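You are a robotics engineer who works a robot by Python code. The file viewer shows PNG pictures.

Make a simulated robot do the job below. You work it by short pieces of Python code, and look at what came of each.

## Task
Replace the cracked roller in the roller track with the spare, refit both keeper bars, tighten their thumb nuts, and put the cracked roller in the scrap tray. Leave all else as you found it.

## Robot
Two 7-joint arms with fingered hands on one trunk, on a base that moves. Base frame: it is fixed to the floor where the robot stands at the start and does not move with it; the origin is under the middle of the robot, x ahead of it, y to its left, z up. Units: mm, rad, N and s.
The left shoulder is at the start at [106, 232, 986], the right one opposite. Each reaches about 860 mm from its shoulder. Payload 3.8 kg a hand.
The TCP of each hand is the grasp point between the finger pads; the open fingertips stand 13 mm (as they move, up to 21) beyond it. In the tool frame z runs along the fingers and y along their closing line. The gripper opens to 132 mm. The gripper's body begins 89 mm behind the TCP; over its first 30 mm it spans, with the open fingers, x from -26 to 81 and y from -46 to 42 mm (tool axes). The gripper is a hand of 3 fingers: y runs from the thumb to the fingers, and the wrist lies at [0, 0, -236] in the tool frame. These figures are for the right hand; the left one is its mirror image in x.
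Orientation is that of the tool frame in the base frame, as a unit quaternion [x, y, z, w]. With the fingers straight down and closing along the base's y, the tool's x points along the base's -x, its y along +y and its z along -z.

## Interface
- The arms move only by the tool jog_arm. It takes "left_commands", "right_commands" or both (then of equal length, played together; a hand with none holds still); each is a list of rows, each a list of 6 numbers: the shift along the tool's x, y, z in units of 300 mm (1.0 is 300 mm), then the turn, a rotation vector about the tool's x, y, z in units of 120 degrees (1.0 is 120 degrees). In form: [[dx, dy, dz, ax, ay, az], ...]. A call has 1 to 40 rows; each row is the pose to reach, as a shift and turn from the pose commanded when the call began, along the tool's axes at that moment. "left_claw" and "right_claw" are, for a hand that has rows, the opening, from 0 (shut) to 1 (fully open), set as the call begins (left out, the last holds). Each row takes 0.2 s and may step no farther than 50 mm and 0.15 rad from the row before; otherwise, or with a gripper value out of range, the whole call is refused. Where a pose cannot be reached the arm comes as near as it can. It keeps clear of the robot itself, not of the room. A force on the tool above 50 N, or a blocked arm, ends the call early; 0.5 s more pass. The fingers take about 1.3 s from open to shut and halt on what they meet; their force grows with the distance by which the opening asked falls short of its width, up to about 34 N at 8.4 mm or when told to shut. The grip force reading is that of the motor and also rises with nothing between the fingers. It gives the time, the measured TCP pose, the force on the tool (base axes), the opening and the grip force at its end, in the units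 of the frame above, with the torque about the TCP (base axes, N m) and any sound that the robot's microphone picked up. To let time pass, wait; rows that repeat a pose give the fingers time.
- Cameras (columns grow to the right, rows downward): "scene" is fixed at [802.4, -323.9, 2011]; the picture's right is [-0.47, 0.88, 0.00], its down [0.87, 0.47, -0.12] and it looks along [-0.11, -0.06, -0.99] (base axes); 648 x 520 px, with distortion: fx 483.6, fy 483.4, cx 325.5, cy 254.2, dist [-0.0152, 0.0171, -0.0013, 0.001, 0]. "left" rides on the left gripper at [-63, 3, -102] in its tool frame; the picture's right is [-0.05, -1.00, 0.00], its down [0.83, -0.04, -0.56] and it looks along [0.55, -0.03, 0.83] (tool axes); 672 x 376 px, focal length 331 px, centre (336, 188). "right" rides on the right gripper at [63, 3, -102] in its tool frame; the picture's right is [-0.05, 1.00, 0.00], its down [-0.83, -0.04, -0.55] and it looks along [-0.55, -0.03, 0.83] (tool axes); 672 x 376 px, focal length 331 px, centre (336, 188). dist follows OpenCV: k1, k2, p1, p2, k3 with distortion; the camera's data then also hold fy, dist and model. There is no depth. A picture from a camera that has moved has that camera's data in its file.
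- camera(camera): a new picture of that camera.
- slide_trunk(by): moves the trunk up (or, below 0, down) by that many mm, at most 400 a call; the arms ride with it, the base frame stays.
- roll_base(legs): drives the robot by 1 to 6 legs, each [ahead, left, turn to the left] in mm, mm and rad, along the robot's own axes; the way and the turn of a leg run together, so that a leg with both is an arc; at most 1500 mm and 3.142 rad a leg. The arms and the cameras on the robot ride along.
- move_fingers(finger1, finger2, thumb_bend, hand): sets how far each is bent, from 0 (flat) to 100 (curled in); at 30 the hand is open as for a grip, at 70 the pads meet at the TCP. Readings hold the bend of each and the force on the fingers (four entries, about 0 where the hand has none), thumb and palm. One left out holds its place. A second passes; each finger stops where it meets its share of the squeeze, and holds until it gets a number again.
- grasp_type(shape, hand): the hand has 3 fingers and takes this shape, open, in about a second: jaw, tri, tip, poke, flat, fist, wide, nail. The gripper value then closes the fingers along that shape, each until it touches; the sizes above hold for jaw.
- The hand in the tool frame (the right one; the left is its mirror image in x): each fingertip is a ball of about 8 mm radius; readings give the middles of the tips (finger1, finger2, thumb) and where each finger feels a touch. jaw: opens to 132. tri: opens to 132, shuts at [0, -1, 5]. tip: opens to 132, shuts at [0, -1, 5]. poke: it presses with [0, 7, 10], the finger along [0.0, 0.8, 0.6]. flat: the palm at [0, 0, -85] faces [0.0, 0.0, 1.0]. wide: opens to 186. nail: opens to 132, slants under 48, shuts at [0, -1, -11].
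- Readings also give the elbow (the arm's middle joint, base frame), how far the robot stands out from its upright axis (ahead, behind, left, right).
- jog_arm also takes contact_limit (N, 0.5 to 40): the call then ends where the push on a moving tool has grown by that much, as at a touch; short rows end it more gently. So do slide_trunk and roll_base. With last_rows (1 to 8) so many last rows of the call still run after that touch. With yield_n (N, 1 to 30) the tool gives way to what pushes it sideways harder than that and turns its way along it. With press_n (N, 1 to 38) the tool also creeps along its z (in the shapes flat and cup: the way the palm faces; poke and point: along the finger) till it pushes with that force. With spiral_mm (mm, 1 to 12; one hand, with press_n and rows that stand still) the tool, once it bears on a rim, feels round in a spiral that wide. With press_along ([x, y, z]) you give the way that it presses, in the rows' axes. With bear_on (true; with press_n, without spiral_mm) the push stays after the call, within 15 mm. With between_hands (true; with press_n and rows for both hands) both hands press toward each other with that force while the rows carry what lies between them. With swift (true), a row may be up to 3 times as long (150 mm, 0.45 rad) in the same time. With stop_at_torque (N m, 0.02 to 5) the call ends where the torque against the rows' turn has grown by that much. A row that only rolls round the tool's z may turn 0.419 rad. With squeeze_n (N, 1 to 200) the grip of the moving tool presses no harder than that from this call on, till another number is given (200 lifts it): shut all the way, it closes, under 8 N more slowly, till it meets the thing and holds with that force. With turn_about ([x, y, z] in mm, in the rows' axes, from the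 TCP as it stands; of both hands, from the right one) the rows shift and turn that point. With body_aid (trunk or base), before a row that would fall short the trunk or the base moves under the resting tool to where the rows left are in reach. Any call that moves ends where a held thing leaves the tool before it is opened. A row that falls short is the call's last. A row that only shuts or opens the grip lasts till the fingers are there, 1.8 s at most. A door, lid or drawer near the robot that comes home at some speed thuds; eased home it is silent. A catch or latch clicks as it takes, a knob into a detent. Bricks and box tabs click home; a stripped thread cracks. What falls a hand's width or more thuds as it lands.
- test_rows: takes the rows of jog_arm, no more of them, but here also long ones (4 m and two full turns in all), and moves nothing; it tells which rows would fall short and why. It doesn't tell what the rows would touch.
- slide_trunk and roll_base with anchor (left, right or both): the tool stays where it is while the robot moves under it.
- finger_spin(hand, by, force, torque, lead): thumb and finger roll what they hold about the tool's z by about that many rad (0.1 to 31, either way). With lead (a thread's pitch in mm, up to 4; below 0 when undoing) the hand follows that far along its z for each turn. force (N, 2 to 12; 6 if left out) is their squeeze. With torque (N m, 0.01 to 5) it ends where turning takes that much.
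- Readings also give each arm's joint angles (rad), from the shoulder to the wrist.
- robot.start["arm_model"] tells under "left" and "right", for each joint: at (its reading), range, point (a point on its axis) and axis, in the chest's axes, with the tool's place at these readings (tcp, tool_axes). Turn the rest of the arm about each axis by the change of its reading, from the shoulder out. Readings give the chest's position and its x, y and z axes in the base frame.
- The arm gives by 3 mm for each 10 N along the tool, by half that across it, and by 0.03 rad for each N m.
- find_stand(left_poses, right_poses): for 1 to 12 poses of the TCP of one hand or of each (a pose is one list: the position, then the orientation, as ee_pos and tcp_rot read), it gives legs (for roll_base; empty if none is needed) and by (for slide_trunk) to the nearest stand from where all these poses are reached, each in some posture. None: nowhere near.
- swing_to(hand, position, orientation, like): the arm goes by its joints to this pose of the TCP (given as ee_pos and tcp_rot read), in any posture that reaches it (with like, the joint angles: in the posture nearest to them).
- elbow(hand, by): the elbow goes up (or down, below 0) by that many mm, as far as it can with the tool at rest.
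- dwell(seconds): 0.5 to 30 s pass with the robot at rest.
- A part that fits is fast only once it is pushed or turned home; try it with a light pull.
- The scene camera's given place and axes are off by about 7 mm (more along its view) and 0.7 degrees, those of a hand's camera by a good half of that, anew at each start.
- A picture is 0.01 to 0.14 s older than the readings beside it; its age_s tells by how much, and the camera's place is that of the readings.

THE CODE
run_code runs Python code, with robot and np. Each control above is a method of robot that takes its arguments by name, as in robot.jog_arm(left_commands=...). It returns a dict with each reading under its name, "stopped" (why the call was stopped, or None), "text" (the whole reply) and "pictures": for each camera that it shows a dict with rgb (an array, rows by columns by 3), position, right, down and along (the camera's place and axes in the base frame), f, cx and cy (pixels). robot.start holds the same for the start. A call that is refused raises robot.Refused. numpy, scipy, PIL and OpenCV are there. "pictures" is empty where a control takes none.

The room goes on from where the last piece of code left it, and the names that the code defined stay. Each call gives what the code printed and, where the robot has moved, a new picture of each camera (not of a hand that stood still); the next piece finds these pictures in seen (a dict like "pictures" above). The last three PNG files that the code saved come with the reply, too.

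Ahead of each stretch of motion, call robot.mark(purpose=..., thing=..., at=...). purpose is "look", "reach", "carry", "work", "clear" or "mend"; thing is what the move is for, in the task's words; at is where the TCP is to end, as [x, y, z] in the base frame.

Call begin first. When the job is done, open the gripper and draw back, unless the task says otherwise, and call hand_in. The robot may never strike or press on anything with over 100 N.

Request:
begin()

```text
The code runs in /workdir/runs/start0.
clock: 0.0
left_ee_pos: [435.8, 45.0, 1044.9]
left_tcp_rot: [0.0, 1.0, 0.0, 0.0]
left_ft_force: [-1.0, -0.9, 0.4]
left_moment: [0.0, 0.01, 0.01]
left_width: 131.8
left_gripper_force: 0.0
left_shape: jaw
left_bend: [30.0, 30.0, 30.0]
left_finger forces: [0.0, 0.1, 0.1, 0.0, 0.0, 0.0]
left_fingertips: [[-11.5, 73.5, 5.0], [11.5, 73.9, 4.4], [-0.3, -74.5, 4.1]]
left_joint angles: [2.581, 0.873, -1.072, 1.569, -1.059, 2.011, -0.117]
left_elbow: [378.6, 306.0, 1144.0]
right_ee_pos: [337.7, -385.2, 1127.7]
right_tcp_rot: [0.0, 1.0, -0.001, 0.0]
right_ft_force: [0.4, 0.4, -0.8]
right_moment: [-0.01, -0.05, 0.03]
right_width: 131.7
right_gripper_force: 0.0
right_shape: jaw
right_bend: [30.0, 30.0, 30.0]
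right_finger forces: [0.0, 0.0, 0.0, 0.0, 0.0, 0.0]
right_fingertips: [[12.0, 74.2, 5.0], [-11.7, 75.2, 6.0], [0.8, -74.3, 4.1]]
right_joint angles: [0.991, 2.548, 0.052, 1.511, -0.628, 2.009, 1.847]
right_elbow: [81.9, -436.7, 1215.3]
trunk travel left (down, up): [-269.0, 212.0]
robot x, y, heading: [2.9, -1.7, -0.001]
stands out: [524.0, 295.0, 375.0, 513.0]
chest position: [60.7, -1.4, 974.0]
chest axes: [[0.8265, 0.0, -0.5629], [0.0, 1.0, 0.0], [0.5629, 0.0, 0.8265]]
at 0 s; pictures: scene, right, left
```

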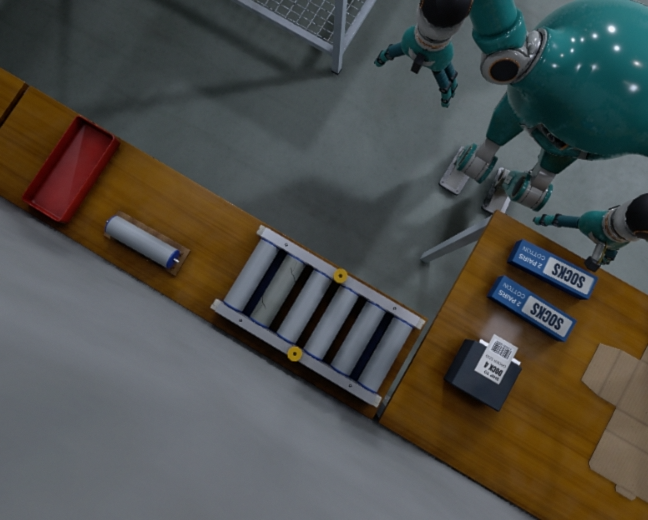

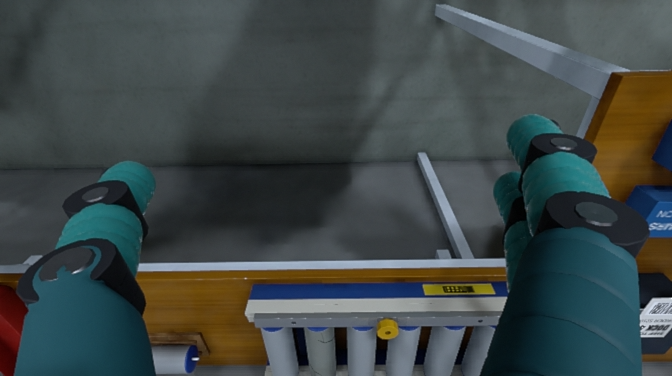

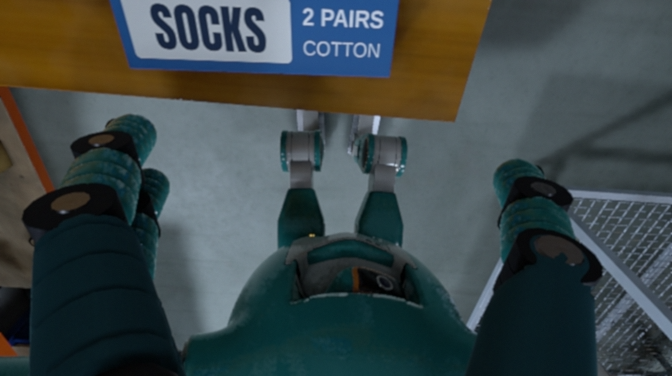

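```python
from PIL import Image
import cv2, json
print(robot.start.keys())
P=robot.start['pictures']
for k,v in P.items():
    print(k,{a:(b if a!='rgb' else b.shape) for a,b in v.items()})
def crop(pic,x0,y0,x1,y1,s,name):
    im=Image.fromarray(pic['rgb'] if isinstance(pic,dict) else pic).crop((x0,y0,x1,y1))
    im=im.resize((int(im.width*s),int(im.height*s)),Image.BICUBIC); im.save(name)
crop(P['scene'],195,205,445,425,5,'a.png')
crop(P['scene'],10,100,210,290,5,'b.png')
crop(P['right'],130,250,530,376,3.5,'c.png')
print(json.dumps(robot.start['arm_model'],default=str))
```

```text
dict_keys(['stopped', 'text', 'clock', 'left_ee_pos', 'left_tcp_rot', 'left_ft_force', 'left_moment', 'left_width', 'left_gripper_force', 'left_shape', 'left_bend', 'left_finger forces', 'left_fingertips', 'left_joint angles', 'left_elbow', 'right_ee_pos', 'right_tcp_rot', 'right_ft_force', 'right_moment', 'right_width', 'right_gripper_force', 'right_shape', 'right_bend', 'right_finger forces', 'right_fingertips', 'right_joint angles', 'right_elbow', 'trunk travel left (down, up)', 'robot x, y, heading', 'stands out', 'chest position', 'chest axes', 'pictures', 'arm_model'])
scene {'position': array([ 802.4, -323.9, 2011. ]), 'right': array([-0.4732,  0.881 ,  0.    ]), 'down': array([ 0.8746,  0.4698, -0.1197]), 'along': array([-0.1054, -0.0566, -0.9928]), 'f': 483.6, 'cx': 325.5, 'cy': 254.2, 'fy': 483.4, 'dist': array([-0.0152,  0.0171, -0.0013,  0.001 ,  0.    ]), 'model': 'radial', 'age_s': 0.111, 'rgb': (520, 648, 3)}
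right {'position': array([ 276. , -383. , 1227.9]), 'right': array([ 0.0531,  0.9986, -0.0015]), 'down': array([ 0.8301, -0.0433,  0.5559]), 'along': array([ 0.555 , -0.0308, -0.8313]), 'f': 330.9, 'cx': 336.0, 'cy': 188.0, 'age_s': 0.047, 'rgb': (376, 672, 3)}
left {'position': array([ 500.4,   50.2, 1147.1]), 'right': array([ 5.210e-02, -9.986e-01, -2.000e-04]), 'down': array([-0.831 , -0.0435,  0.5546]), 'along': array([-0.5539, -0.0287, -0.8321]), 'f': 330.9, 'cx': 336.0, 'cy': 188.0, 'age_s': 0.049, 'rgb': (376, 672, 3)}
{"left": {"at": [2.58134, 0.87232, -1.07198, 1.56888, -1.06011, 2.00992, -0.11729], "range": [[-1.15192, 2.96706], [-0.40143, 2.56563], [-2.56563, 2.56563], [0.03491, 2.51327], [-2.86234, 2.86234], [-2.00713, 2.00713], [-3.00197, 3.00197]], "point": [[20.0, 173.9, 0.0], [30.8, 231.8, 36.0], [74.1, 261.5, 117.3], [170.4, 304.1, 319.0], [169.2, 227.6, 383.0], [138.5, 45.8, 466.3], [169.4, 45.7, 420.8]], "axis": [[0.0, -0.9553, -0.2955], [-0.8471, -0.1571, 0.5077], [-0.4468, -0.3069, -0.8404], [0.8815, -0.3112, -0.355], [0.1517, 0.8988, -0.4113], [0.8209, 0.1172, 0.5589], [-0.5628, 0.0001, 0.8266]], "slides": [false, false, false, false, false, false, false], "tcp": [271.5, 45.7, 270.9], "tool_axes": [[-0.8266, -0.0002, -0.5628], [-0.0001, 1.0, -0.0002], [0.5628, -0.0001, -0.8266]]}, "right": {"at": [0.991, 2.54818, 0.05219, 1.51093, -0.62849, 2.00905, 1.84638], "range": [[-1.15192, 2.96706], [-0.40143, 2.56563], [-2.56563, 2.56563], [0.03491, 2.51327], [-2.86234, 2.86234], [-2.00713, 2.00713], [-3.00197, 3.00197]], "point": [[20.0, -173.9, 0.0], [37.1, -240.2, 8.8], [-13.6, -302.4, 62.8], [-116.8, -439.1, 212.8], [-87.4, -435.1, 308.0], [9.9, -385.4, 478.3], [40.9, -385.4, 432.9]], "axis": [[0.0, -0.9553, 0.2955], [-0.5479, -0.2472, -0.7992], [-0.5243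, -0.643, 0.5583], [-0.6796, 0.711, 0.1806], [0.4807, 0.2458, 0.8417], [-0.224, 0.9625, -0.1531], [0.5637, -0.0002, -0.826]], "slides": [false, false, false, false, false, false, false], "tcp": [143.1, -385.5, 283.1], "tool_axes": [[-0.826, 0.0008, -0.5637], [0.0008, 1.0, 0.0002], [0.5637, -0.0002, -0.826]]}}
at 0 s; pictures: a.png, b.png, c.png
```

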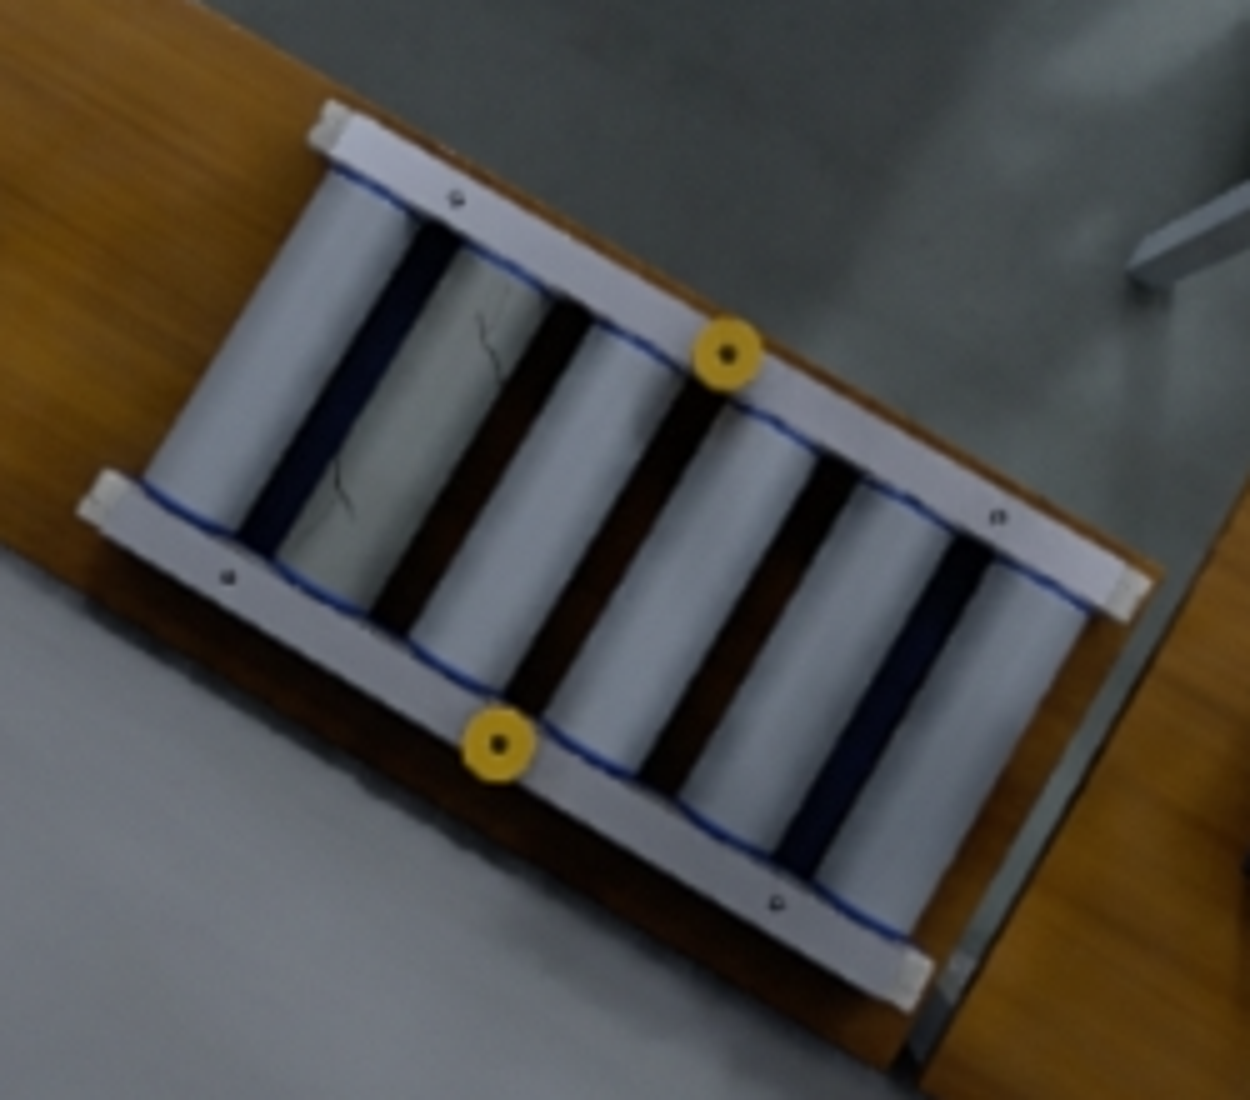

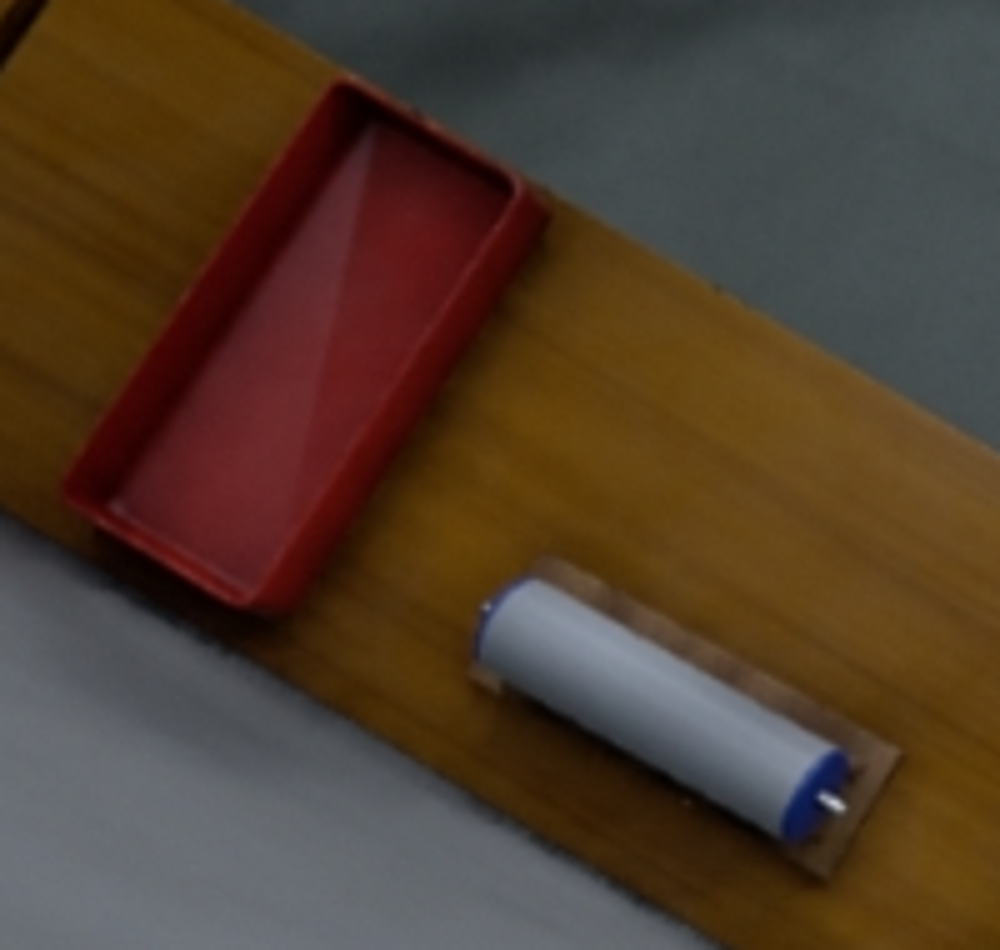

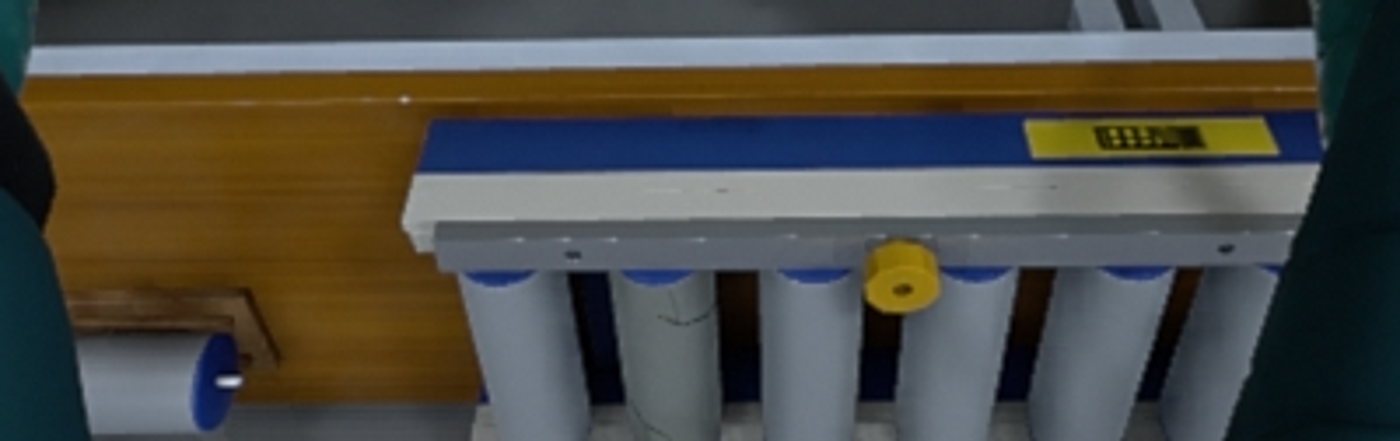

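```python
from scipy.spatial.transform import Rotation as Rot
np.set_printoptions(precision=1,suppress=True,linewidth=160)
def ray(pic,u,v):
    if 'dist' in pic:
        K=np.array([[pic['f'],0,pic['cx']],[0,pic.get('fy',pic['f']),pic['cy']],[0,0,1]])
        x,y=cv2.undistortPoints(np.array([[[u,v]]],float),K,np.array(pic['dist']))[0,0]
    else:
        x,y=(u-pic['cx'])/pic['f'],(v-pic['cy'])/pic['f']
    d=x*np.array(pic['right'])+y*np.array(pic['down'])+np.array(pic['along'])
    return np.array(pic['position'],float),d/np.linalg.norm(d)
def onz(pic,u,v,z):
    o,d=ray(pic,u,v); return o+d*(z-o[2])/d[2]
def tri(*obs):
    A=np.zeros((3,3));b=np.zeros(3);rs=[]
    for pic,u,v in obs:
        o,d=ray(pic,u,v);M=np.eye(3)-np.outer(d,d);A+=M;b+=M@o;rs.append((o,M))
    p=np.linalg.solve(A,b)
    return p,np.array([np.linalg.norm(M@(p-o)) for o,M in rs])
def proj(pic,p):
    p=np.array(p,float)-pic['position']
    x,y,z=p@pic['right'],p@pic['down'],p@pic['along']
    x/=z;y/=z
    if 'dist' in pic:
        k1,k2,p1,p2,k3=pic['dist'];r2=x*x+y*y;k=1+k1*r2+k2*r2*r2+k3*r2**3
        x,y=x*k+2*p1*x*y+p2*(r2+2*x*x),y*k+p1*(r2+2*y*y)+2*p2*x*y
    return np.array([pic['cx']+pic['f']*x,pic['cy']+pic.get('fy',pic['f'])*y])
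S0=P['scene'];R0=P['right'];L0=P['left']
sa=lambda x,y:(S0,195+x/5-.5,205+y/5-.5)
sb=lambda x,y:(S0,10+x/5-.5,100+y/5-.5)
rc=lambda x,y:(R0,130+x/3.5-.5,250+y/3.5-.5)
for n,a,b in [('nut',sa(727,354),rc(902,289)),('pinR',sa(456,199),rc(573,254)),('pinL',sa(998,517),rc(1226,248)),('axle',sb(843,808),rc(241,381)),('barcornerR near',sa(353,113),rc(436,240)),('cradle',sb(901,752),rc(249,293))]:
    print(n,*tri(a,b))
```

```text
nut [ 715.7 -333.8  947.6] [0.6 0.6]
pinR [ 710.6 -472.8  930.4] [2.5 2.5]
pinL [ 721.5 -194.2  929.5] [0. 0.]
axle [ 862.1 -675.3  896.3] [6. 6.]
barcornerR near [ 698.8 -531.2  930. ] [4.3 4.3]
cradle [ 827.5 -672.3  868.1] [7.2 7.2]
at 0 s; pictures: none, as the robot has not moved
```

```python
for n,a,z in [('nutN',sa(727,354),948),('nutF',sa(498,744),948),('pinNR',sa(456,199),930),('pinNL',sa(998,517),930),('pinFR',sa(228,577),930),('pinFL',sa(777,903),930),
 ('barN c1',sa(353,113),930),('barN c2',sa(326,155),930),('barN c3',sa(1128,567),930),('barN c4',sa(1103,610),930),
 ('barF c1',sa(126,482),930),('barF c2',sa(100,523),930),('barF c3',sa(905,953),930),('barF c4',sa(882,995),930),
 ('crk near',sa(507,270),925),('crk far',sa(322,592),925),('crk e1',sa(460,245),910),('crk e2',sa(551,297),910),('crk e3',sa(275,562),910),('crk e4',sa(370,616),910),
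 ('r1 e1',sa(331,167),910),('r1 e2',sa(419,218),910),('r3 e1',sa(594,323),910),('r3 e2',sa(686,375),910),
 ('bench',sa(200,0),850),('bench',sa(1163,570),850),('bench',sa(890,1068),850),('bench',sa(0,548),850),('bench',sb(230,0),850),('bench',sb(0,510),850),
 ('spare a',sb(843,808),896),('spare b',sb(484,606),896),('spare',sb(812,797),896),
 ('tray',sb(340,75),900),('tray',sb(525,180),900),('tray',sb(250,612),900),('tray',sb(60,495),900),
 ('tab',(S0,497,210),850),('tab',(S0,380,422),850),('tab',(S0,648,296),850),
 ('cart',(S0,337,72),0),('cart',(S0,340,0),700)]:
    print(n,onz(*a,z))
print(tri((S0,497,210),(L0,456,121),(R0,612,72)))
print(tri((S0,497,210),(L0,456,121)))
crop(S0,220,0,648,290,3,'a.png')
crop(L0,0,0,672,376,2,'b.png')
crop(R0,0,0,672,376,2,'c.png')
```

```text
nutN [ 715.8 -334.4  948. ]
nutF [ 912.1 -342.1  948. ]
pinNR [ 710.3 -475.3  930. ]
pinNL [ 721.5 -194.3  930. ]
pinFR [ 906.7 -482.9  930. ]
pinFL [ 916.3 -202.3  930. ]
barN c1 [ 697.9 -535.5  930. ]
barN c2 [ 720.6 -536.9  930. ]
barN c3 [ 713.9 -133.3  930. ]
barN c4 [ 735.9 -134.5  930. ]
barF c1 [ 891.7 -543.7  930. ]
barF c2 [ 913.  -544.9  930. ]
barF c3 [ 908.8 -143.2  930. ]
barF c4 [ 929.3 -143.7  930. ]
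crk near [ 727.4 -440.1  925. ]
crk far [ 893.1 -443.5  925. ]
crk e1 [ 726.4 -466.3  910. ]
crk e2 [ 727.7 -418.   910. ]
crk e3 [ 892.7 -470.5  910. ]
crk e4 [ 893.5 -420.9  910. ]
r1 e1 [ 722.9 -536.1  910. ]
r1 e2 [ 724.4 -488.9  910. ]
r3 e1 [ 728.9 -395.   910. ]
r3 e2 [ 730.  -346.7  910. ]
bench [ 676.6 -644.6  850. ]
bench [ 700.7 -103.9  850. ]
bench [ 966.3 -111.8  850. ]
bench [ 954.2 -597.5  850. ]
bench [  655.8 -1177.    850. ]
bench [  932.9 -1137.3   850. ]
spare a [ 860.4 -681.5  896. ]
spare b [ 858.2 -878.8  896. ]
spare [ 862.8 -696.8  896. ]
tray [  669.1 -1073.3   900. ]
tray [ 671.7 -967.3  900. ]
tray [ 912.7 -972.3  900. ]
tray [  907.7 -1081.2   900. ]
tab [384.8 -72.  850. ]
tab [965.9 -92.3 850. ]
tab [403. 339. 850.]
cart [-144.8 -775.7    0. ]
cart [ -15.  -715.4  700. ]
(array([386.1, -73.5, 845.5]), array([3.5, 3.3, 6.7]))
(array([383.7, -71.3, 846.8]), array([0.1, 0.1]))
at 0 s; pictures: a.png, b.png, c.png
```

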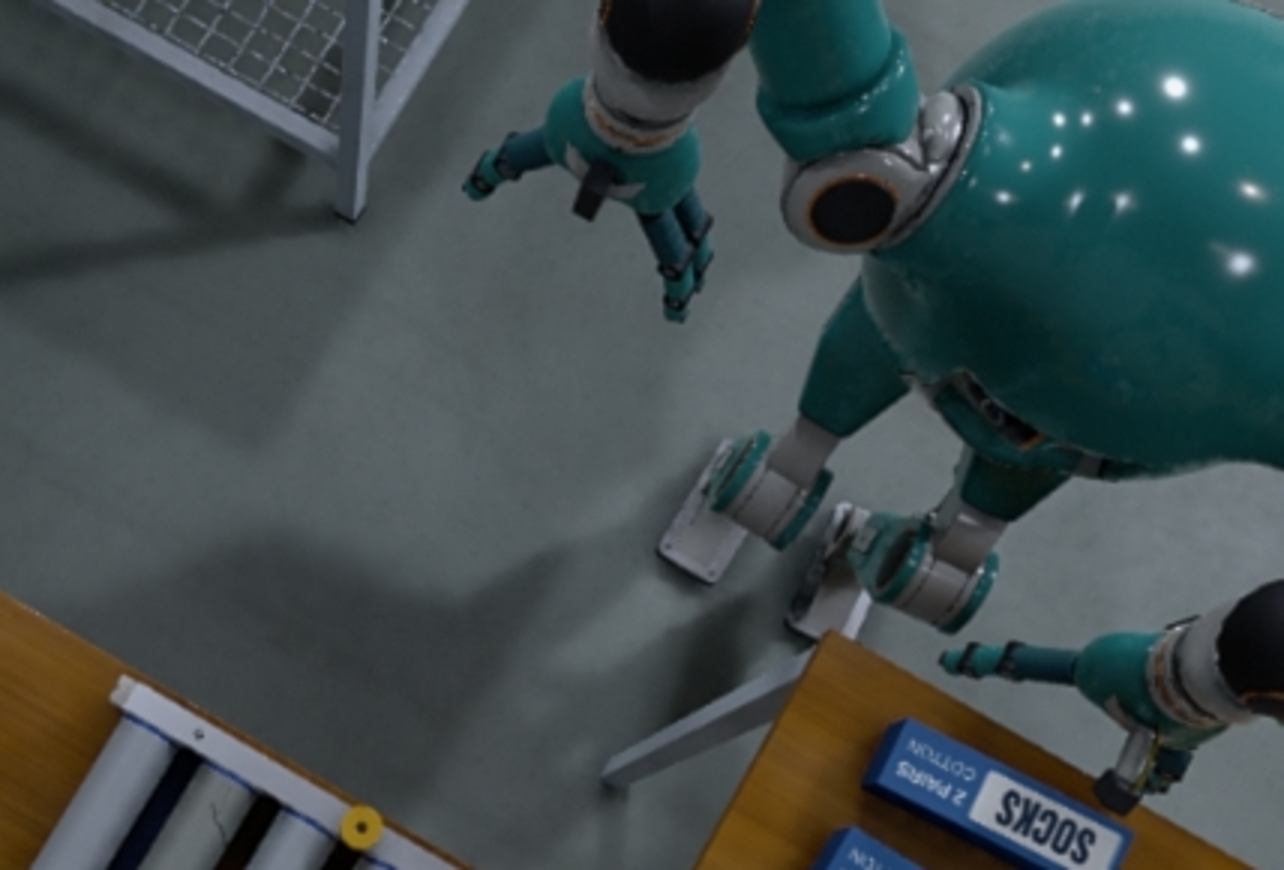

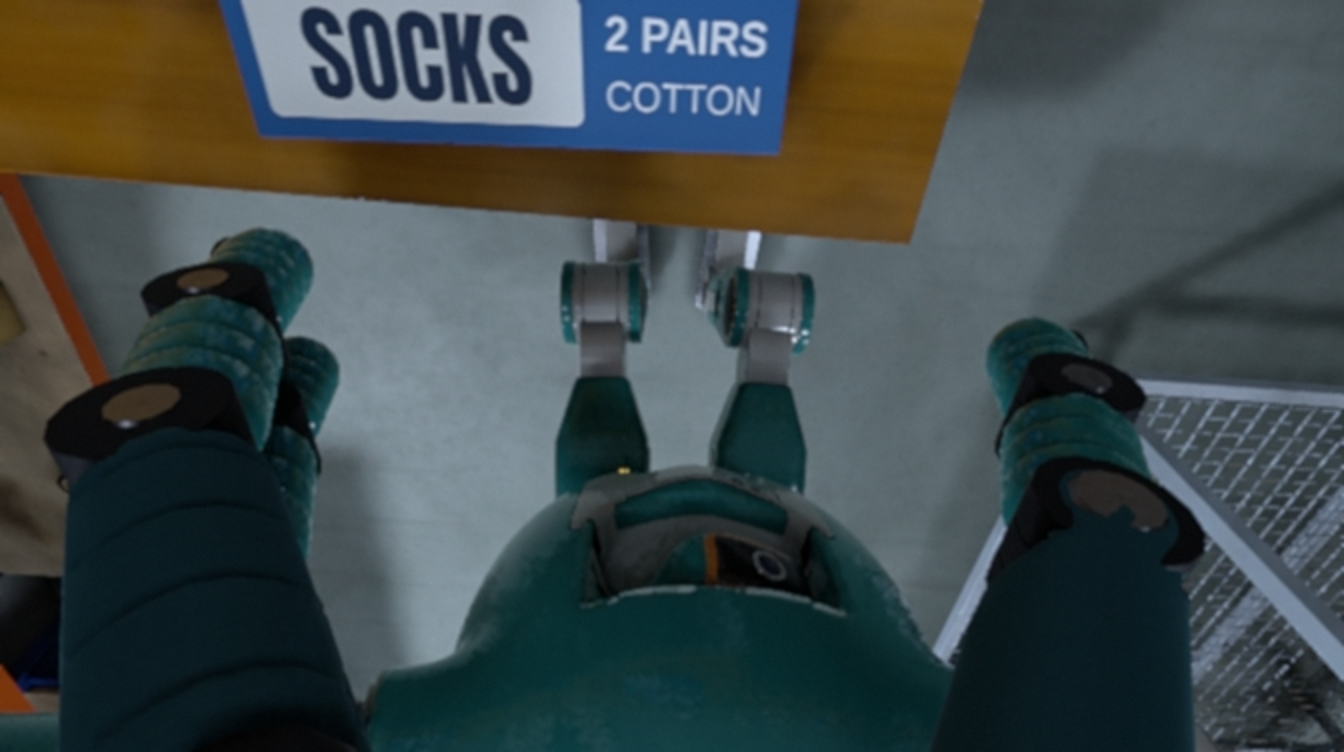

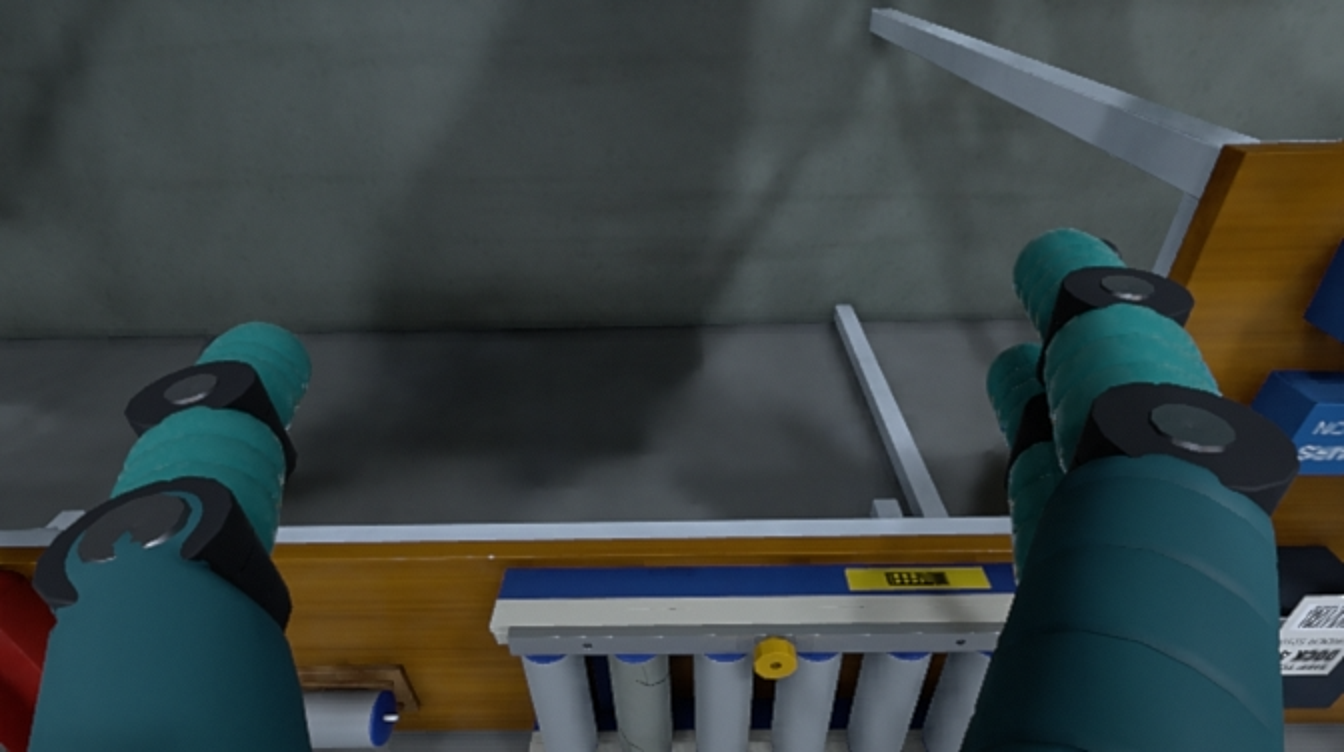

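```python
for u,v in [(200,165.5),(300,164),(380,162.5),(480,160),(20,169)]:
    print(onz(R0,u,v,0))
print('leg',onz(R0,422,153,0),onz(R0,436,8,0))
def Rdown(yaw,tilt=None):
    # yaw: direction of tool y in the base, measured from +Y (ccw)
    R=Rot.from_euler('z',yaw)*Rot.from_quat([0,1,0,0])
    return R
TH=-0.038
def pose(p,R): return list(map(float,p))+list(map(float,R.as_quat()))
rp=[pose([912,-342,942],Rdown(TH)),pose([912,-342,1040],Rdown(TH)),pose([912,-342,925],Rdown(TH-np.pi/2)),pose([810,-443,905],Rdown(TH)),pose([790,-1022,900],Rdown(0)),pose([790,-1022,1000],Rdown(0)),pose([860,-780,895],Rdown(-np.pi/2)),pose([750,-760,855],Rdown(-np.pi/2))]
lp=[pose([716,-334,942],Rdown(TH)),pose([716,-334,925],Rdown(TH+np.pi/2))]
r=robot.find_stand(right_poses=rp,left_poses=lp);print(r['text'])
r=robot.find_stand(right_poses=rp);print(r['text'])
```

```text
[  950.  -1002.7     0. ]
[ 965.  -575.1    0. ]
[ 975.5 -235.1    0. ]
[985.5 186.2   0. ]
[  926.6 -1782.1     0. ]
leg [939.3 -61.3   0. ] [405.4 -64.1   0. ]
legs: [[450.0, -375.0, 0.0], [0.0, 0.0, 0.262]]
by: 100.0
legs: [[525.0, -375.0, 0.0]]
by: 200.0
at 0 s; pictures: scene
```

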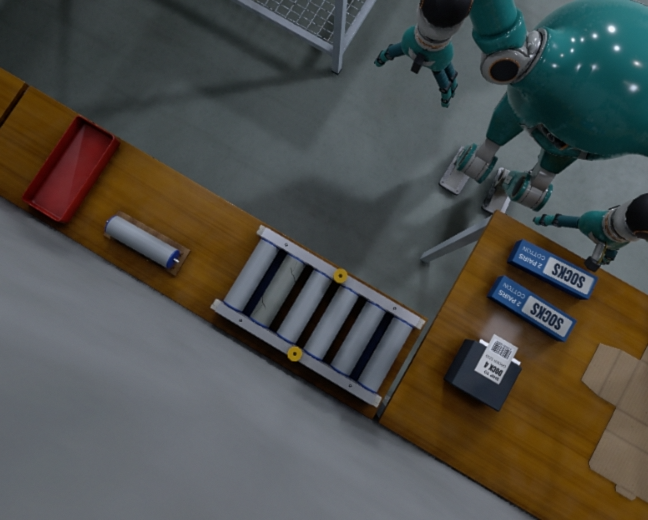

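```python
AM=robot.start['arm_model']
def fk(hand,q,ch):
    m=AM[hand];Rm=np.eye(3);t=np.zeros(3);pts=[]
    for i in range(7):
        a=np.array(m['axis'][i]);a=a/np.linalg.norm(a);p=np.array(m['point'][i])
        pts.append(Rm@p+t)
        Ri=Rot.from_rotvec(a*(q[i]-m['at'][i])).as_matrix()
        t=Rm@(p-Ri@p)+t;Rm=Rm@Ri
    p=Rm@np.array(m['tcp'])+t;R=Rm@np.array(m['tool_axes']).T
    cp,cR=ch
    return cp+cR@p,cR@R,[cp+cR@x for x in pts]
def chest(r): return np.array(r['chest position']),np.array(r['chest axes']).T
print(fk('left',robot.start['left_joint angles'],chest(robot.start)))
robot.mark(purpose='reach',thing='thumb nuts',at=[912,-342,1000])
r=robot.slide_trunk(by=200);print(r['text']);cur=r
```

```text
(array([ 437.4,   44.8, 1045. ]), array([[-1., -0., -0.],
       [-0.,  1.,  0.],
       [ 0.,  0., -1.]]), [array([ 77.2, 172.5, 962.7]), array([106.4, 230.4, 986.4]), array([ 188. ,  260.2, 1029.2]), array([ 381.1,  302.9, 1141.7]), array([ 416.2,  226.5, 1195.2]), array([ 437.8,   44.7, 1281.4]), array([ 437.7,   44.6, 1226.4])])
clock: 3.0
left_ee_pos: [438.1, 46.3, 1241.3]
left_tcp_rot: [0.001, 1.0, 0.001, -0.005]
left_ft_force: [-0.1, -0.6, 0.1]
left_moment: [-0.03, -0.01, -0.02]
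left_width: 131.8
left_gripper_force: 0.1
left_shape: jaw
left_bend: [30.0, 30.0, 30.0]
left_finger forces: [0.0, 0.1, 0.0, 0.1, 0.0, 0.0]
left_fingertips: [[-11.5, 73.5, 5.0], [11.5, 73.9, 4.4], [-0.3, -74.5, 4.1]]
left_joint angles: [2.128, 0.716, -1.063, 1.314, -1.187, 2.009, -0.36]
left_elbow: [321.4, 282.2, 1343.7]
right_ee_pos: [340.0, -385.4, 1326.2]
right_tcp_rot: [0.0, 1.0, 0.001, -0.001]
right_ft_force: [-0.8, 0.6, 0.1]
right_moment: [-0.01, 0.03, -0.03]
right_width: 131.7
right_gripper_force: 0.1
right_shape: jaw
right_bend: [30.0, 30.0, 30.0]
right_finger forces: [0.1, 0.1, 0.0, 0.1, 0.1, 0.0]
right_fingertips: [[12.0, 74.2, 5.0], [-11.7, 75.2, 6.0], [0.8, -74.3, 4.1]]
right_joint angles: [0.133, 2.564, 0.316, 1.307, -0.606, 1.909, 1.726]
right_elbow: [65.0, -411.1, 1440.3]
trunk travel left (down, up): [-469.0, 12.0]
robot x, y, heading: [3.1, -1.7, -0.001]
stands out: [527.0, 280.0, 357.0, 484.0]
chest position: [-6.2, -0.3, 1173.8]
chest axes: [[0.9829, 0.0001, -0.1841], [-0.0001, 1.0, 0.0001], [0.1841, -0.0001, 0.9829]]
at 3 s; pictures: scene, right, left
```

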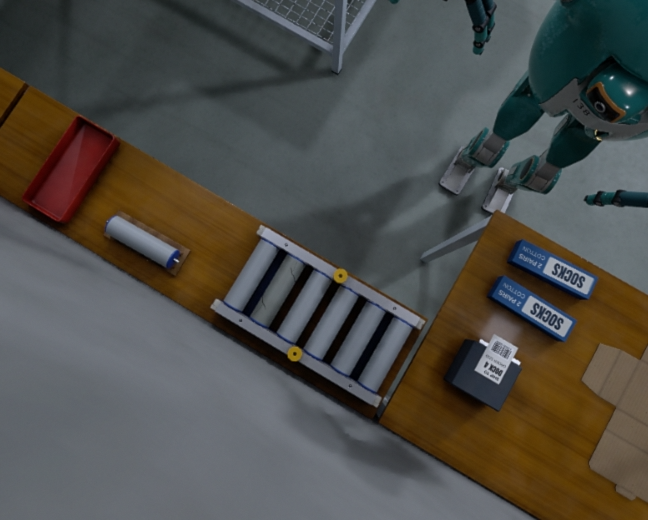

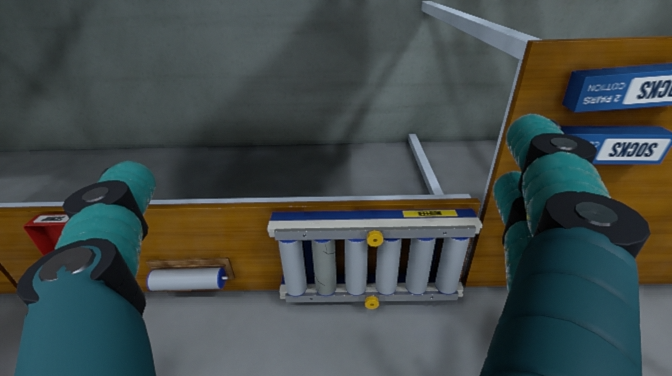

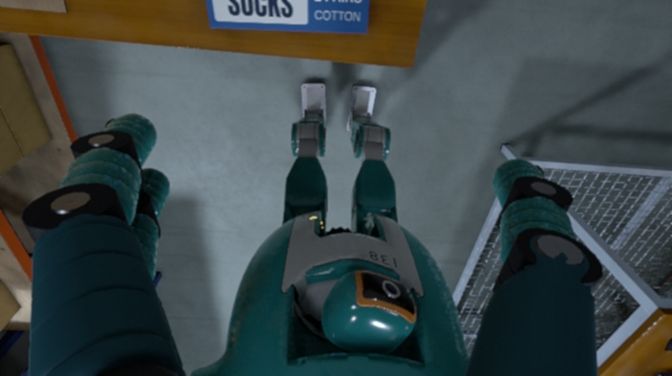

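```python
R1=seen['right'];L1=seen['left'];S1=seen['scene']
crop(R1,255,195,495,320,6,'a.png')
crop(R1,0,190,260,320,5,'b.png')
from scipy.optimize import least_squares
def ik(hand,p,R,ch,q0,w=0.5):
    lo,hi=np.array(AM[hand]['range']).T
    Rm=R.as_matrix()
    def f(q):
        pp,RR,_=fk(hand,q,ch)
        return np.r_[(pp-p),200*Rot.from_matrix(RR@Rm.T).as_rotvec(),w*(q-q0)]
    s=least_squares(f,np.clip(q0,lo+1e-3,hi-1e-3),bounds=(lo,hi),max_nfev=60)
    return s.x,np.linalg.norm(s.fun[:6]),np.min(np.minimum(s.x-lo,hi-s.x))
ch0=chest(cur)
np.set_printoptions(precision=2)
for bx,by in [(470,-420),(450,-450)]:
    ch=(ch0[0]+[bx,by,0],ch0[1])
    print(bx,by)
    for hand,lst in [('right',rp+[pose([716,-334,942],Rdown(TH)),pose([716,-334,925],Rdown(TH+np.pi/2)),pose([716,-334,925],Rdown(TH-np.pi/2)),pose([912,-342,925],Rdown(TH+np.pi/2))]),('left',lp+[pose([716,-334,942],Rdown(TH+np.pi)),pose([716,-334,925],Rdown(TH-np.pi/2))])]:
        for ps in lst:
            q,e,m=ik(hand,np.array(ps[:3]),Rot.from_quat(ps[3:]),ch,np.array([0.8,0.8,-0.5,1.2,-0.5,1.3,0.]) if hand=='left' else np.array([0.8,0.8,-0.5,1.2,-0.5,1.3,0]))
            print(hand,ps[:3],np.round(Rot.from_quat(ps[3:]).apply([0,1,0]),1),q,round(e,1),round(m,2),fk(hand,q,ch)[2][3])
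```

```text
470 -420
right [912.0, -342.0, 942.0] [0. 1. 0.] [ 1.92  0.39 -1.56  1.4  -1.34  1.34  2.98] 0.0 0.02 [ 825.45 -621.18 1241.36]
right [912.0, -342.0, 1040.0] [0. 1. 0.] [ 2.23  0.44 -1.73  1.37 -0.99  1.31  2.85] 0.0 0.15 [ 793.84 -609.65 1338.  ]
right [912.0, -342.0, 925.0] [ 1. -0.  0.] [ 1.33  0.1  -0.72  1.38  0.94 -2.01  1.26] 0.0 0.0 [ 795.43 -594.46 1051.35]
right [810.0, -443.0, 905.0] [0. 1. 0.] [ 2.62  0.24 -2.49  2.03 -0.33  0.35  2.49] 0.0 0.07 [ 721.03 -536.8  1410.95]
right [790.0, -1022.0, 900.0] [0. 1. 0.] [-0.21  1.66  0.18  1.59 -1.47  1.36  1.55] 0.0 0.65 [ 499.51 -985.26 1197.01]
right [790.0, -1022.0, 1000.0] [0. 1. 0.] [-0.04  1.51  0.49  1.59 -1.62  1.83  1.55] 0.0 0.17 [ 502.89 -986.27 1160.72]
right [860.0, -780.0, 895.0] [1. 0. 0.] [ 0.97  1.51 -0.9   2.02  1.53 -1.41  0.75] 0.0 0.49 [ 626.1  -959.49 1181.05]
right [750.0, -760.0, 855.0] [1. 0. 0.] [ 0.76  1.68 -0.95  2.39  1.36 -1.2   0.99] 0.0 0.12 [ 575.36 -974.43 1205.03]
right [716.0, -334.0, 942.0] [0. 1. 0.] [ 2.97 -0.02 -2.27  1.99  0.21  0.46  2.38] 0.0 0.0 [ 608.18 -448.42 1432.66]
right [716.0, -334.0, 925.0] [-1.  0.  0.] [ 1.54  0.24 -1.19  2.   -1.74  1.75  2.07] 0.0 0.26 [ 819.58 -610.55 1114.27]
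right [716.0, -334.0, 925.0] [ 1. -0.  0.] [ 1.67  0.28 -1.29  2.    1.48 -1.6   2.09] 0.0 0.41 [ 826.58 -611.86 1155.93]
right [912.0, -342.0, 925.0] [-1.  0.  0.] [ 1.68  0.34 -1.28  1.4  -1.63  1.56  1.43] 0.0 0.45 [ 829.47 -629.39 1167.24]
left [716.0, -334.0, 942.0] [0. 1. 0.] [ 1.3   0.73 -0.98  2.47 -1.65  1.86  0.33] 0.0 0.04 [ 791.71  -56.57 1096.14]
left [716.0, -334.0, 925.0] [-1.  0.  0.] [ 1.24  0.71 -0.99  2.47 -1.72  1.87  1.88] 0.0 0.04 [ 785.07  -55.17 1078.  ]
left [716.0, -334.0, 942.0] [-0. -1.  0.] [ 2.9   0.27 -2.57  2.46  0.3   0.15  1.83] 0.0 0.0 [ 648.08 -304.47 1468.12]
left [716.0, -334.0, 925.0] [ 1. -0.  0.] [ 1.78  0.88 -1.53  2.48  1.52 -1.31  1.94] 0.0 0.03 [ 801.23  -58.08 1238.84]
450 -450
right [912.0, -342.0, 942.0] [0. 1. 0.] [ 1.92  0.27 -1.53  1.19 -1.34  1.38  2.89] 0.0 0.11 [ 801.32 -615.27 1228.17]
right [912.0, -342.0, 1040.0] [0. 1. 0.] [ 2.14  0.32 -1.6   1.15 -1.09  1.43  2.82] 0.0 0.18 [ 782.5  -610.13 1303.45]
right [912.0, -342.0, 925.0] [ 1. -0.  0.] [ 1.36 -0.05 -0.59  1.17  0.74 -2.01  1.12] 0.0 0.0 [ 763.16 -578.64 1055.21]
right [810.0, -443.0, 905.0] [0. 1. 0.] [ 2.53  0.27 -2.38  1.89 -0.57  0.49  2.71] 0.0 0.18 [ 723.19 -579.97 1392.55]
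right [790.0, -1022.0, 900.0] [0. 1. 0.] [ 0.5   1.88 -0.74  1.68 -1.28  1.13  1.6 ] 0.0 0.68 [  516.86 -1001.75  1256.34]
right [790.0, -1022.0, 1000.0] [0. 1. 0.] [ 0.02  1.6   0.35  1.63 -1.54  1.75  1.65] 0.0 0.26 [  495.85 -1015.21  1182.97]
right [860.0, -780.0, 895.0] [1. 0. 0.] [ 1.06  1.41 -0.95  1.98  1.5  -1.46  0.82] 0.0 0.53 [ 636.28 -975.14 1166.98]
right [750.0, -760.0, 855.0] [1. 0. 0.] [ 0.89  1.56 -1.02  2.36  1.35 -1.29  1.07] 0.0 0.15 [ 589.27 -995.92 1180.33]
right [716.0, -334.0, 942.0] [0. 1. 0.] [ 2.86 -0.01 -2.23  1.84 -0.04  0.54  2.61] 0.0 0.11 [ 618.75 -482.68 1418.83]
right [716.0, -334.0, 925.0] [-1.  0.  0.] [ 1.63  0.2  -1.24  1.85 -1.71  1.66  1.99] 0.0 0.34 [ 800.42 -619.92 1138.06]
right [716.0, -334.0, 925.0] [ 1. -0.  0.] [ 1.67  0.21 -1.26  1.85  1.46 -1.62  2.  ] 0.0 0.38 [ 802.01 -620.18 1149.03]
right [912.0, -342.0, 925.0] [-1.  0.  0.] [ 1.72  0.23 -1.28  1.19 -1.62  1.55  1.34] 0.0 0.46 [ 804.03 -620.76 1169.64]
left [716.0, -334.0, 942.0] [0. 1. 0.] [ 1.24  0.84 -0.91  2.47 -1.65  1.85  0.19] 0.0 0.04 [ 752.26  -48.06 1098.45]
left [716.0, -334.0, 925.0] [-1.  0.  0.] [ 1.14  0.8  -0.88  2.46 -1.73  1.91  1.73] 0.0 0.05 [ 742.86  -51.27 1067.54]
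left [716.0, -334.0, 942.0] [-0. -1.  0.] [ 2.75  0.51 -2.57  2.45 -0.91  0.24  2.86] 0.0 0.0 [ 671.66 -252.73 1462.75]
left [716.0, -334.0, 925.0] [ 1. -0.  0.] [ 1.69  1.01 -1.47  2.48  1.52 -1.36  1.79] 0.0 0.04 [ 761.1   -45.59 1226.07]
at 3 s; pictures: a.png, b.png
```

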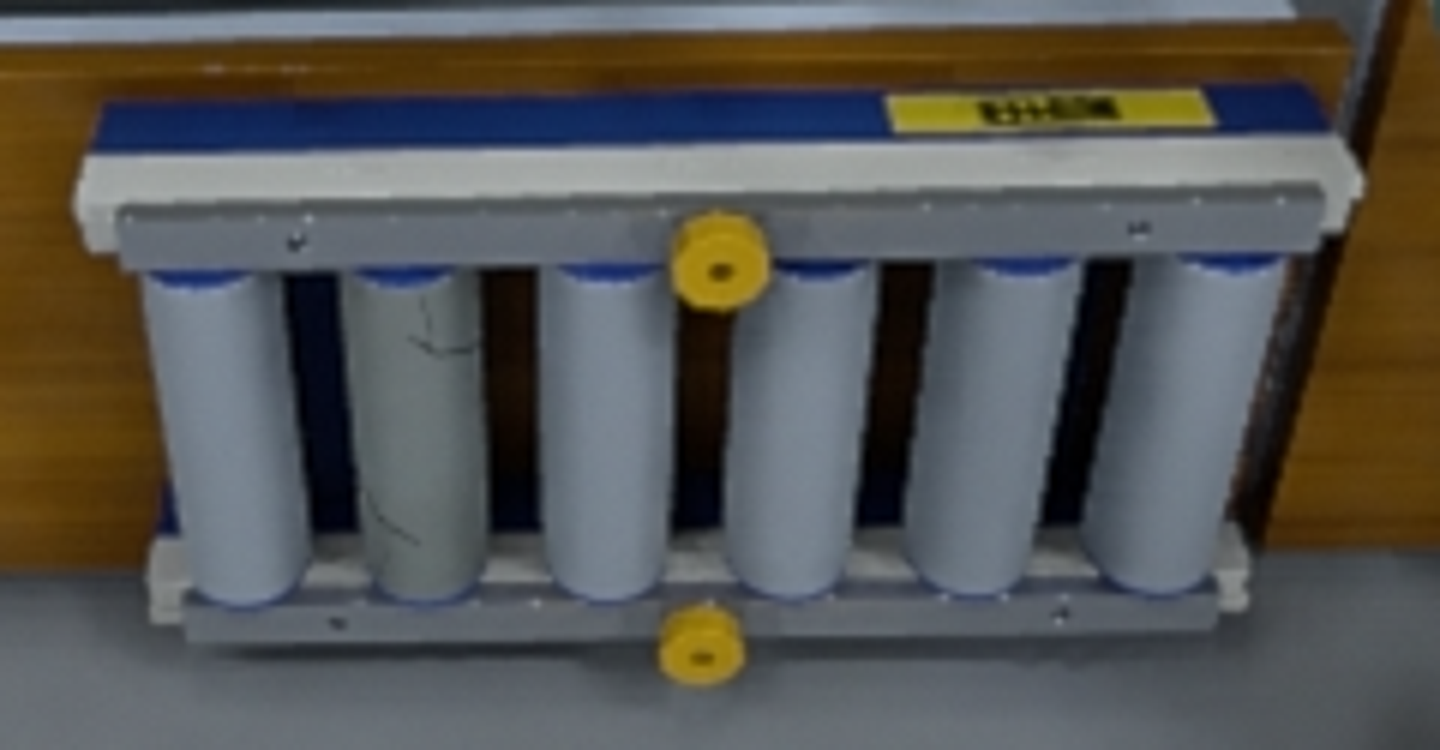

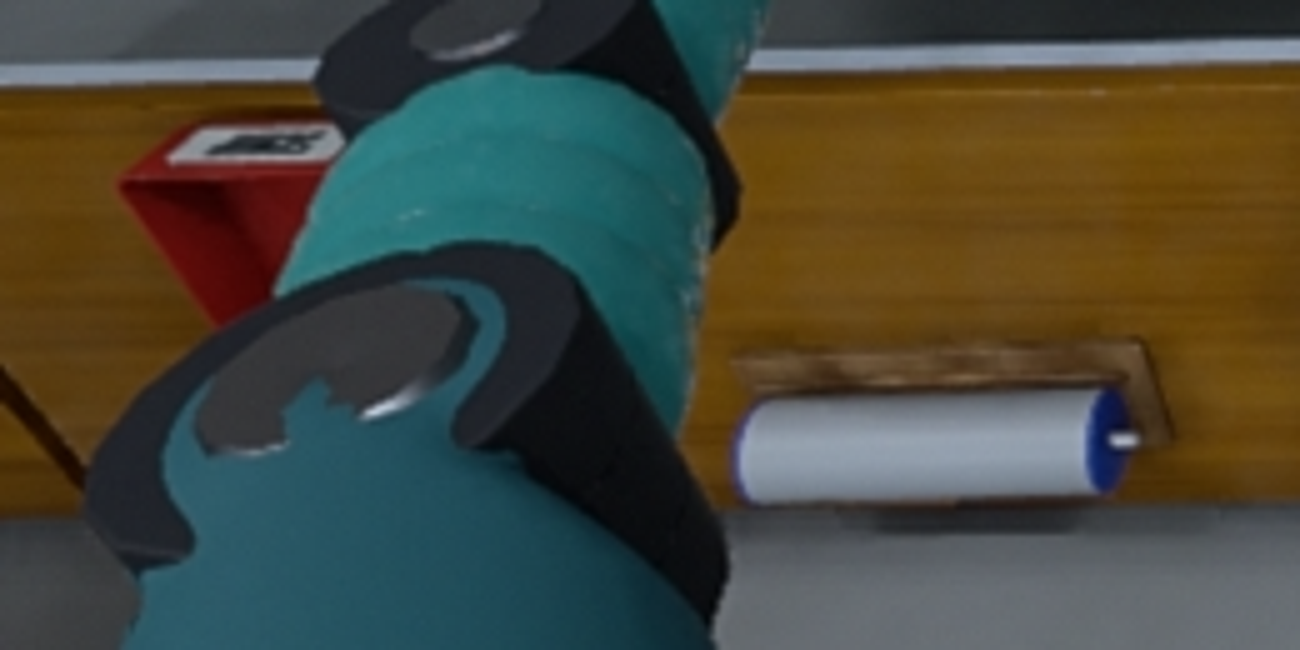

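```python
r=robot.grasp_type(shape='tip',hand='right')
r=robot.grasp_type(shape='tip',hand='left');print(r['text']);cur=r
for n,uv,z in [('sock1',(519,240),890),('sock1',(509,262),890),('sock2',(501,276),890),('sock2',(489,295),890),('black',(465,340),950),('black',(446,378),950)]:
    print(n,onz(S0,*uv,z))
ra=lambda x,y:(R1,255+x/6-.5,195+y/6-.5)
rb=lambda x,y:(R1,0+x/5-.5,190+y/5-.5)
for n,o in [('nutN',[sa(727,354),rc(902,289),ra(721,271)]),('nutF',[sa(498,744),ra(702,657)]),('pinFR',[sa(228,577),ra(338,623)]),('pinFL',[sa(777,903),ra(1060,613)]),('pinNR',[sa(456,199),ra(296,240)]),('pinNL',[sa(998,517),ra(1140,229)]),('axle',[sb(843,808),rb(1137,440)]),('tray',[sb(340,75),rb(120,183)])]:
    print(n,*tri(*o))
for o in [ra(50,572),ra(1350,548),rb(800,512),rb(30,518),ra(50,75),ra(1340,48),rb(800,100)]: print(onz(*o,847))
for u,v in [(200,147),(350,143),(480,141)]: print(onz(R1,u,v,0))
```

```text
clock: 4.8
left_ee_pos: [438.0, 45.3, 1244.0]
left_tcp_rot: [0.0, 1.0, 0.0, -0.001]
left_ft_force: [-0.4, -0.5, -0.1]
left_moment: [0.0, 0.0, -0.02]
left_width: 131.8
left_gripper_force: 0.1
left_shape: tip
left_bend: [30.0, 30.0, 30.0]
left_finger forces: [0.0, 0.1, 0.0, 0.1, 0.0, 0.1]
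left_fingertips: [[-11.5, 73.5, 5.0], [11.5, 73.9, 4.4], [-0.3, -74.5, 4.1]]
left_joint angles: [2.131, 0.716, -1.063, 1.314, -1.187, 2.009, -0.358]
left_elbow: [318.8, 287.6, 1343.9]
right_ee_pos: [337.8, -385.2, 1327.0]
right_tcp_rot: [0.001, 1.0, 0.001, 0.0]
right_ft_force: [0.2, -0.4, -0.2]
right_moment: [0.01, 0.0, 0.0]
right_width: 131.7
right_gripper_force: 0.1
right_shape: tip
right_bend: [30.0, 30.0, 30.0]
right_finger forces: [0.0, 0.0, 0.1, 0.1, 0.1, 0.0]
right_fingertips: [[12.0, 74.2, 5.0], [-11.7, 75.2, 6.0], [0.8, -74.3, 4.1]]
right_joint angles: [0.136, 2.564, 0.314, 1.309, -0.606, 1.908, 1.726]
right_elbow: [67.4, -410.8, 1441.5]
trunk travel left (down, up): [-469.0, 12.0]
robot x, y, heading: [2.9, -1.7, -0.001]
stands out: [525.0, 280.0, 357.0, 484.0]
chest position: [-6.2, 0.6, 1174.5]
chest axes: [[0.9832, 0.0, -0.1826], [0.0, 1.0, 0.0], [0.1826, 0.0, 0.9832]]
sock1 [439.33  -3.85 890.  ]
sock1 [497.24  -2.04 890.  ]
sock2 [535.56  -4.24 890.  ]
sock2 [588.39  -9.53 890.  ]
black [711.95 -29.52 950.  ]
black [803.52 -29.68 950.  ]
nutN [ 716.   -332.23  948.67] [2.17 1.42 3.27]
nutF [ 911.59 -338.09  949.02] [4.05 4.05]
pinFR [ 906.66 -477.33  931.8 ] [5.3 5.3]
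pinFL [ 915.44 -199.22  931.74] [3.34 3.34]
pinNR [ 710.79 -471.    933.26] [3.86 3.86]
pinNL [ 721.14 -192.56  933.04] [2.14 2.14]
axle [ 861.44 -672.77  900.74] [6.98 6.98]
tray [  677.   -1053.14   910.05] [12.59 12.59]
[ 972.05 -610.65  847.  ]
[987.19 -42.58 847.  ]
[ 965.36 -885.47  847.  ]
[  947.89 -1295.36   847.  ]
[ 702.05 -563.08  847.  ]
[715.08 -96.07 847.  ]
[ 696.61 -790.72  847.  ]
[  950.29 -1065.96     0.  ]
[ 967.71 -349.83    0.  ]
[990.28 264.3    0.  ]
at 5 s; pictures: scene
```

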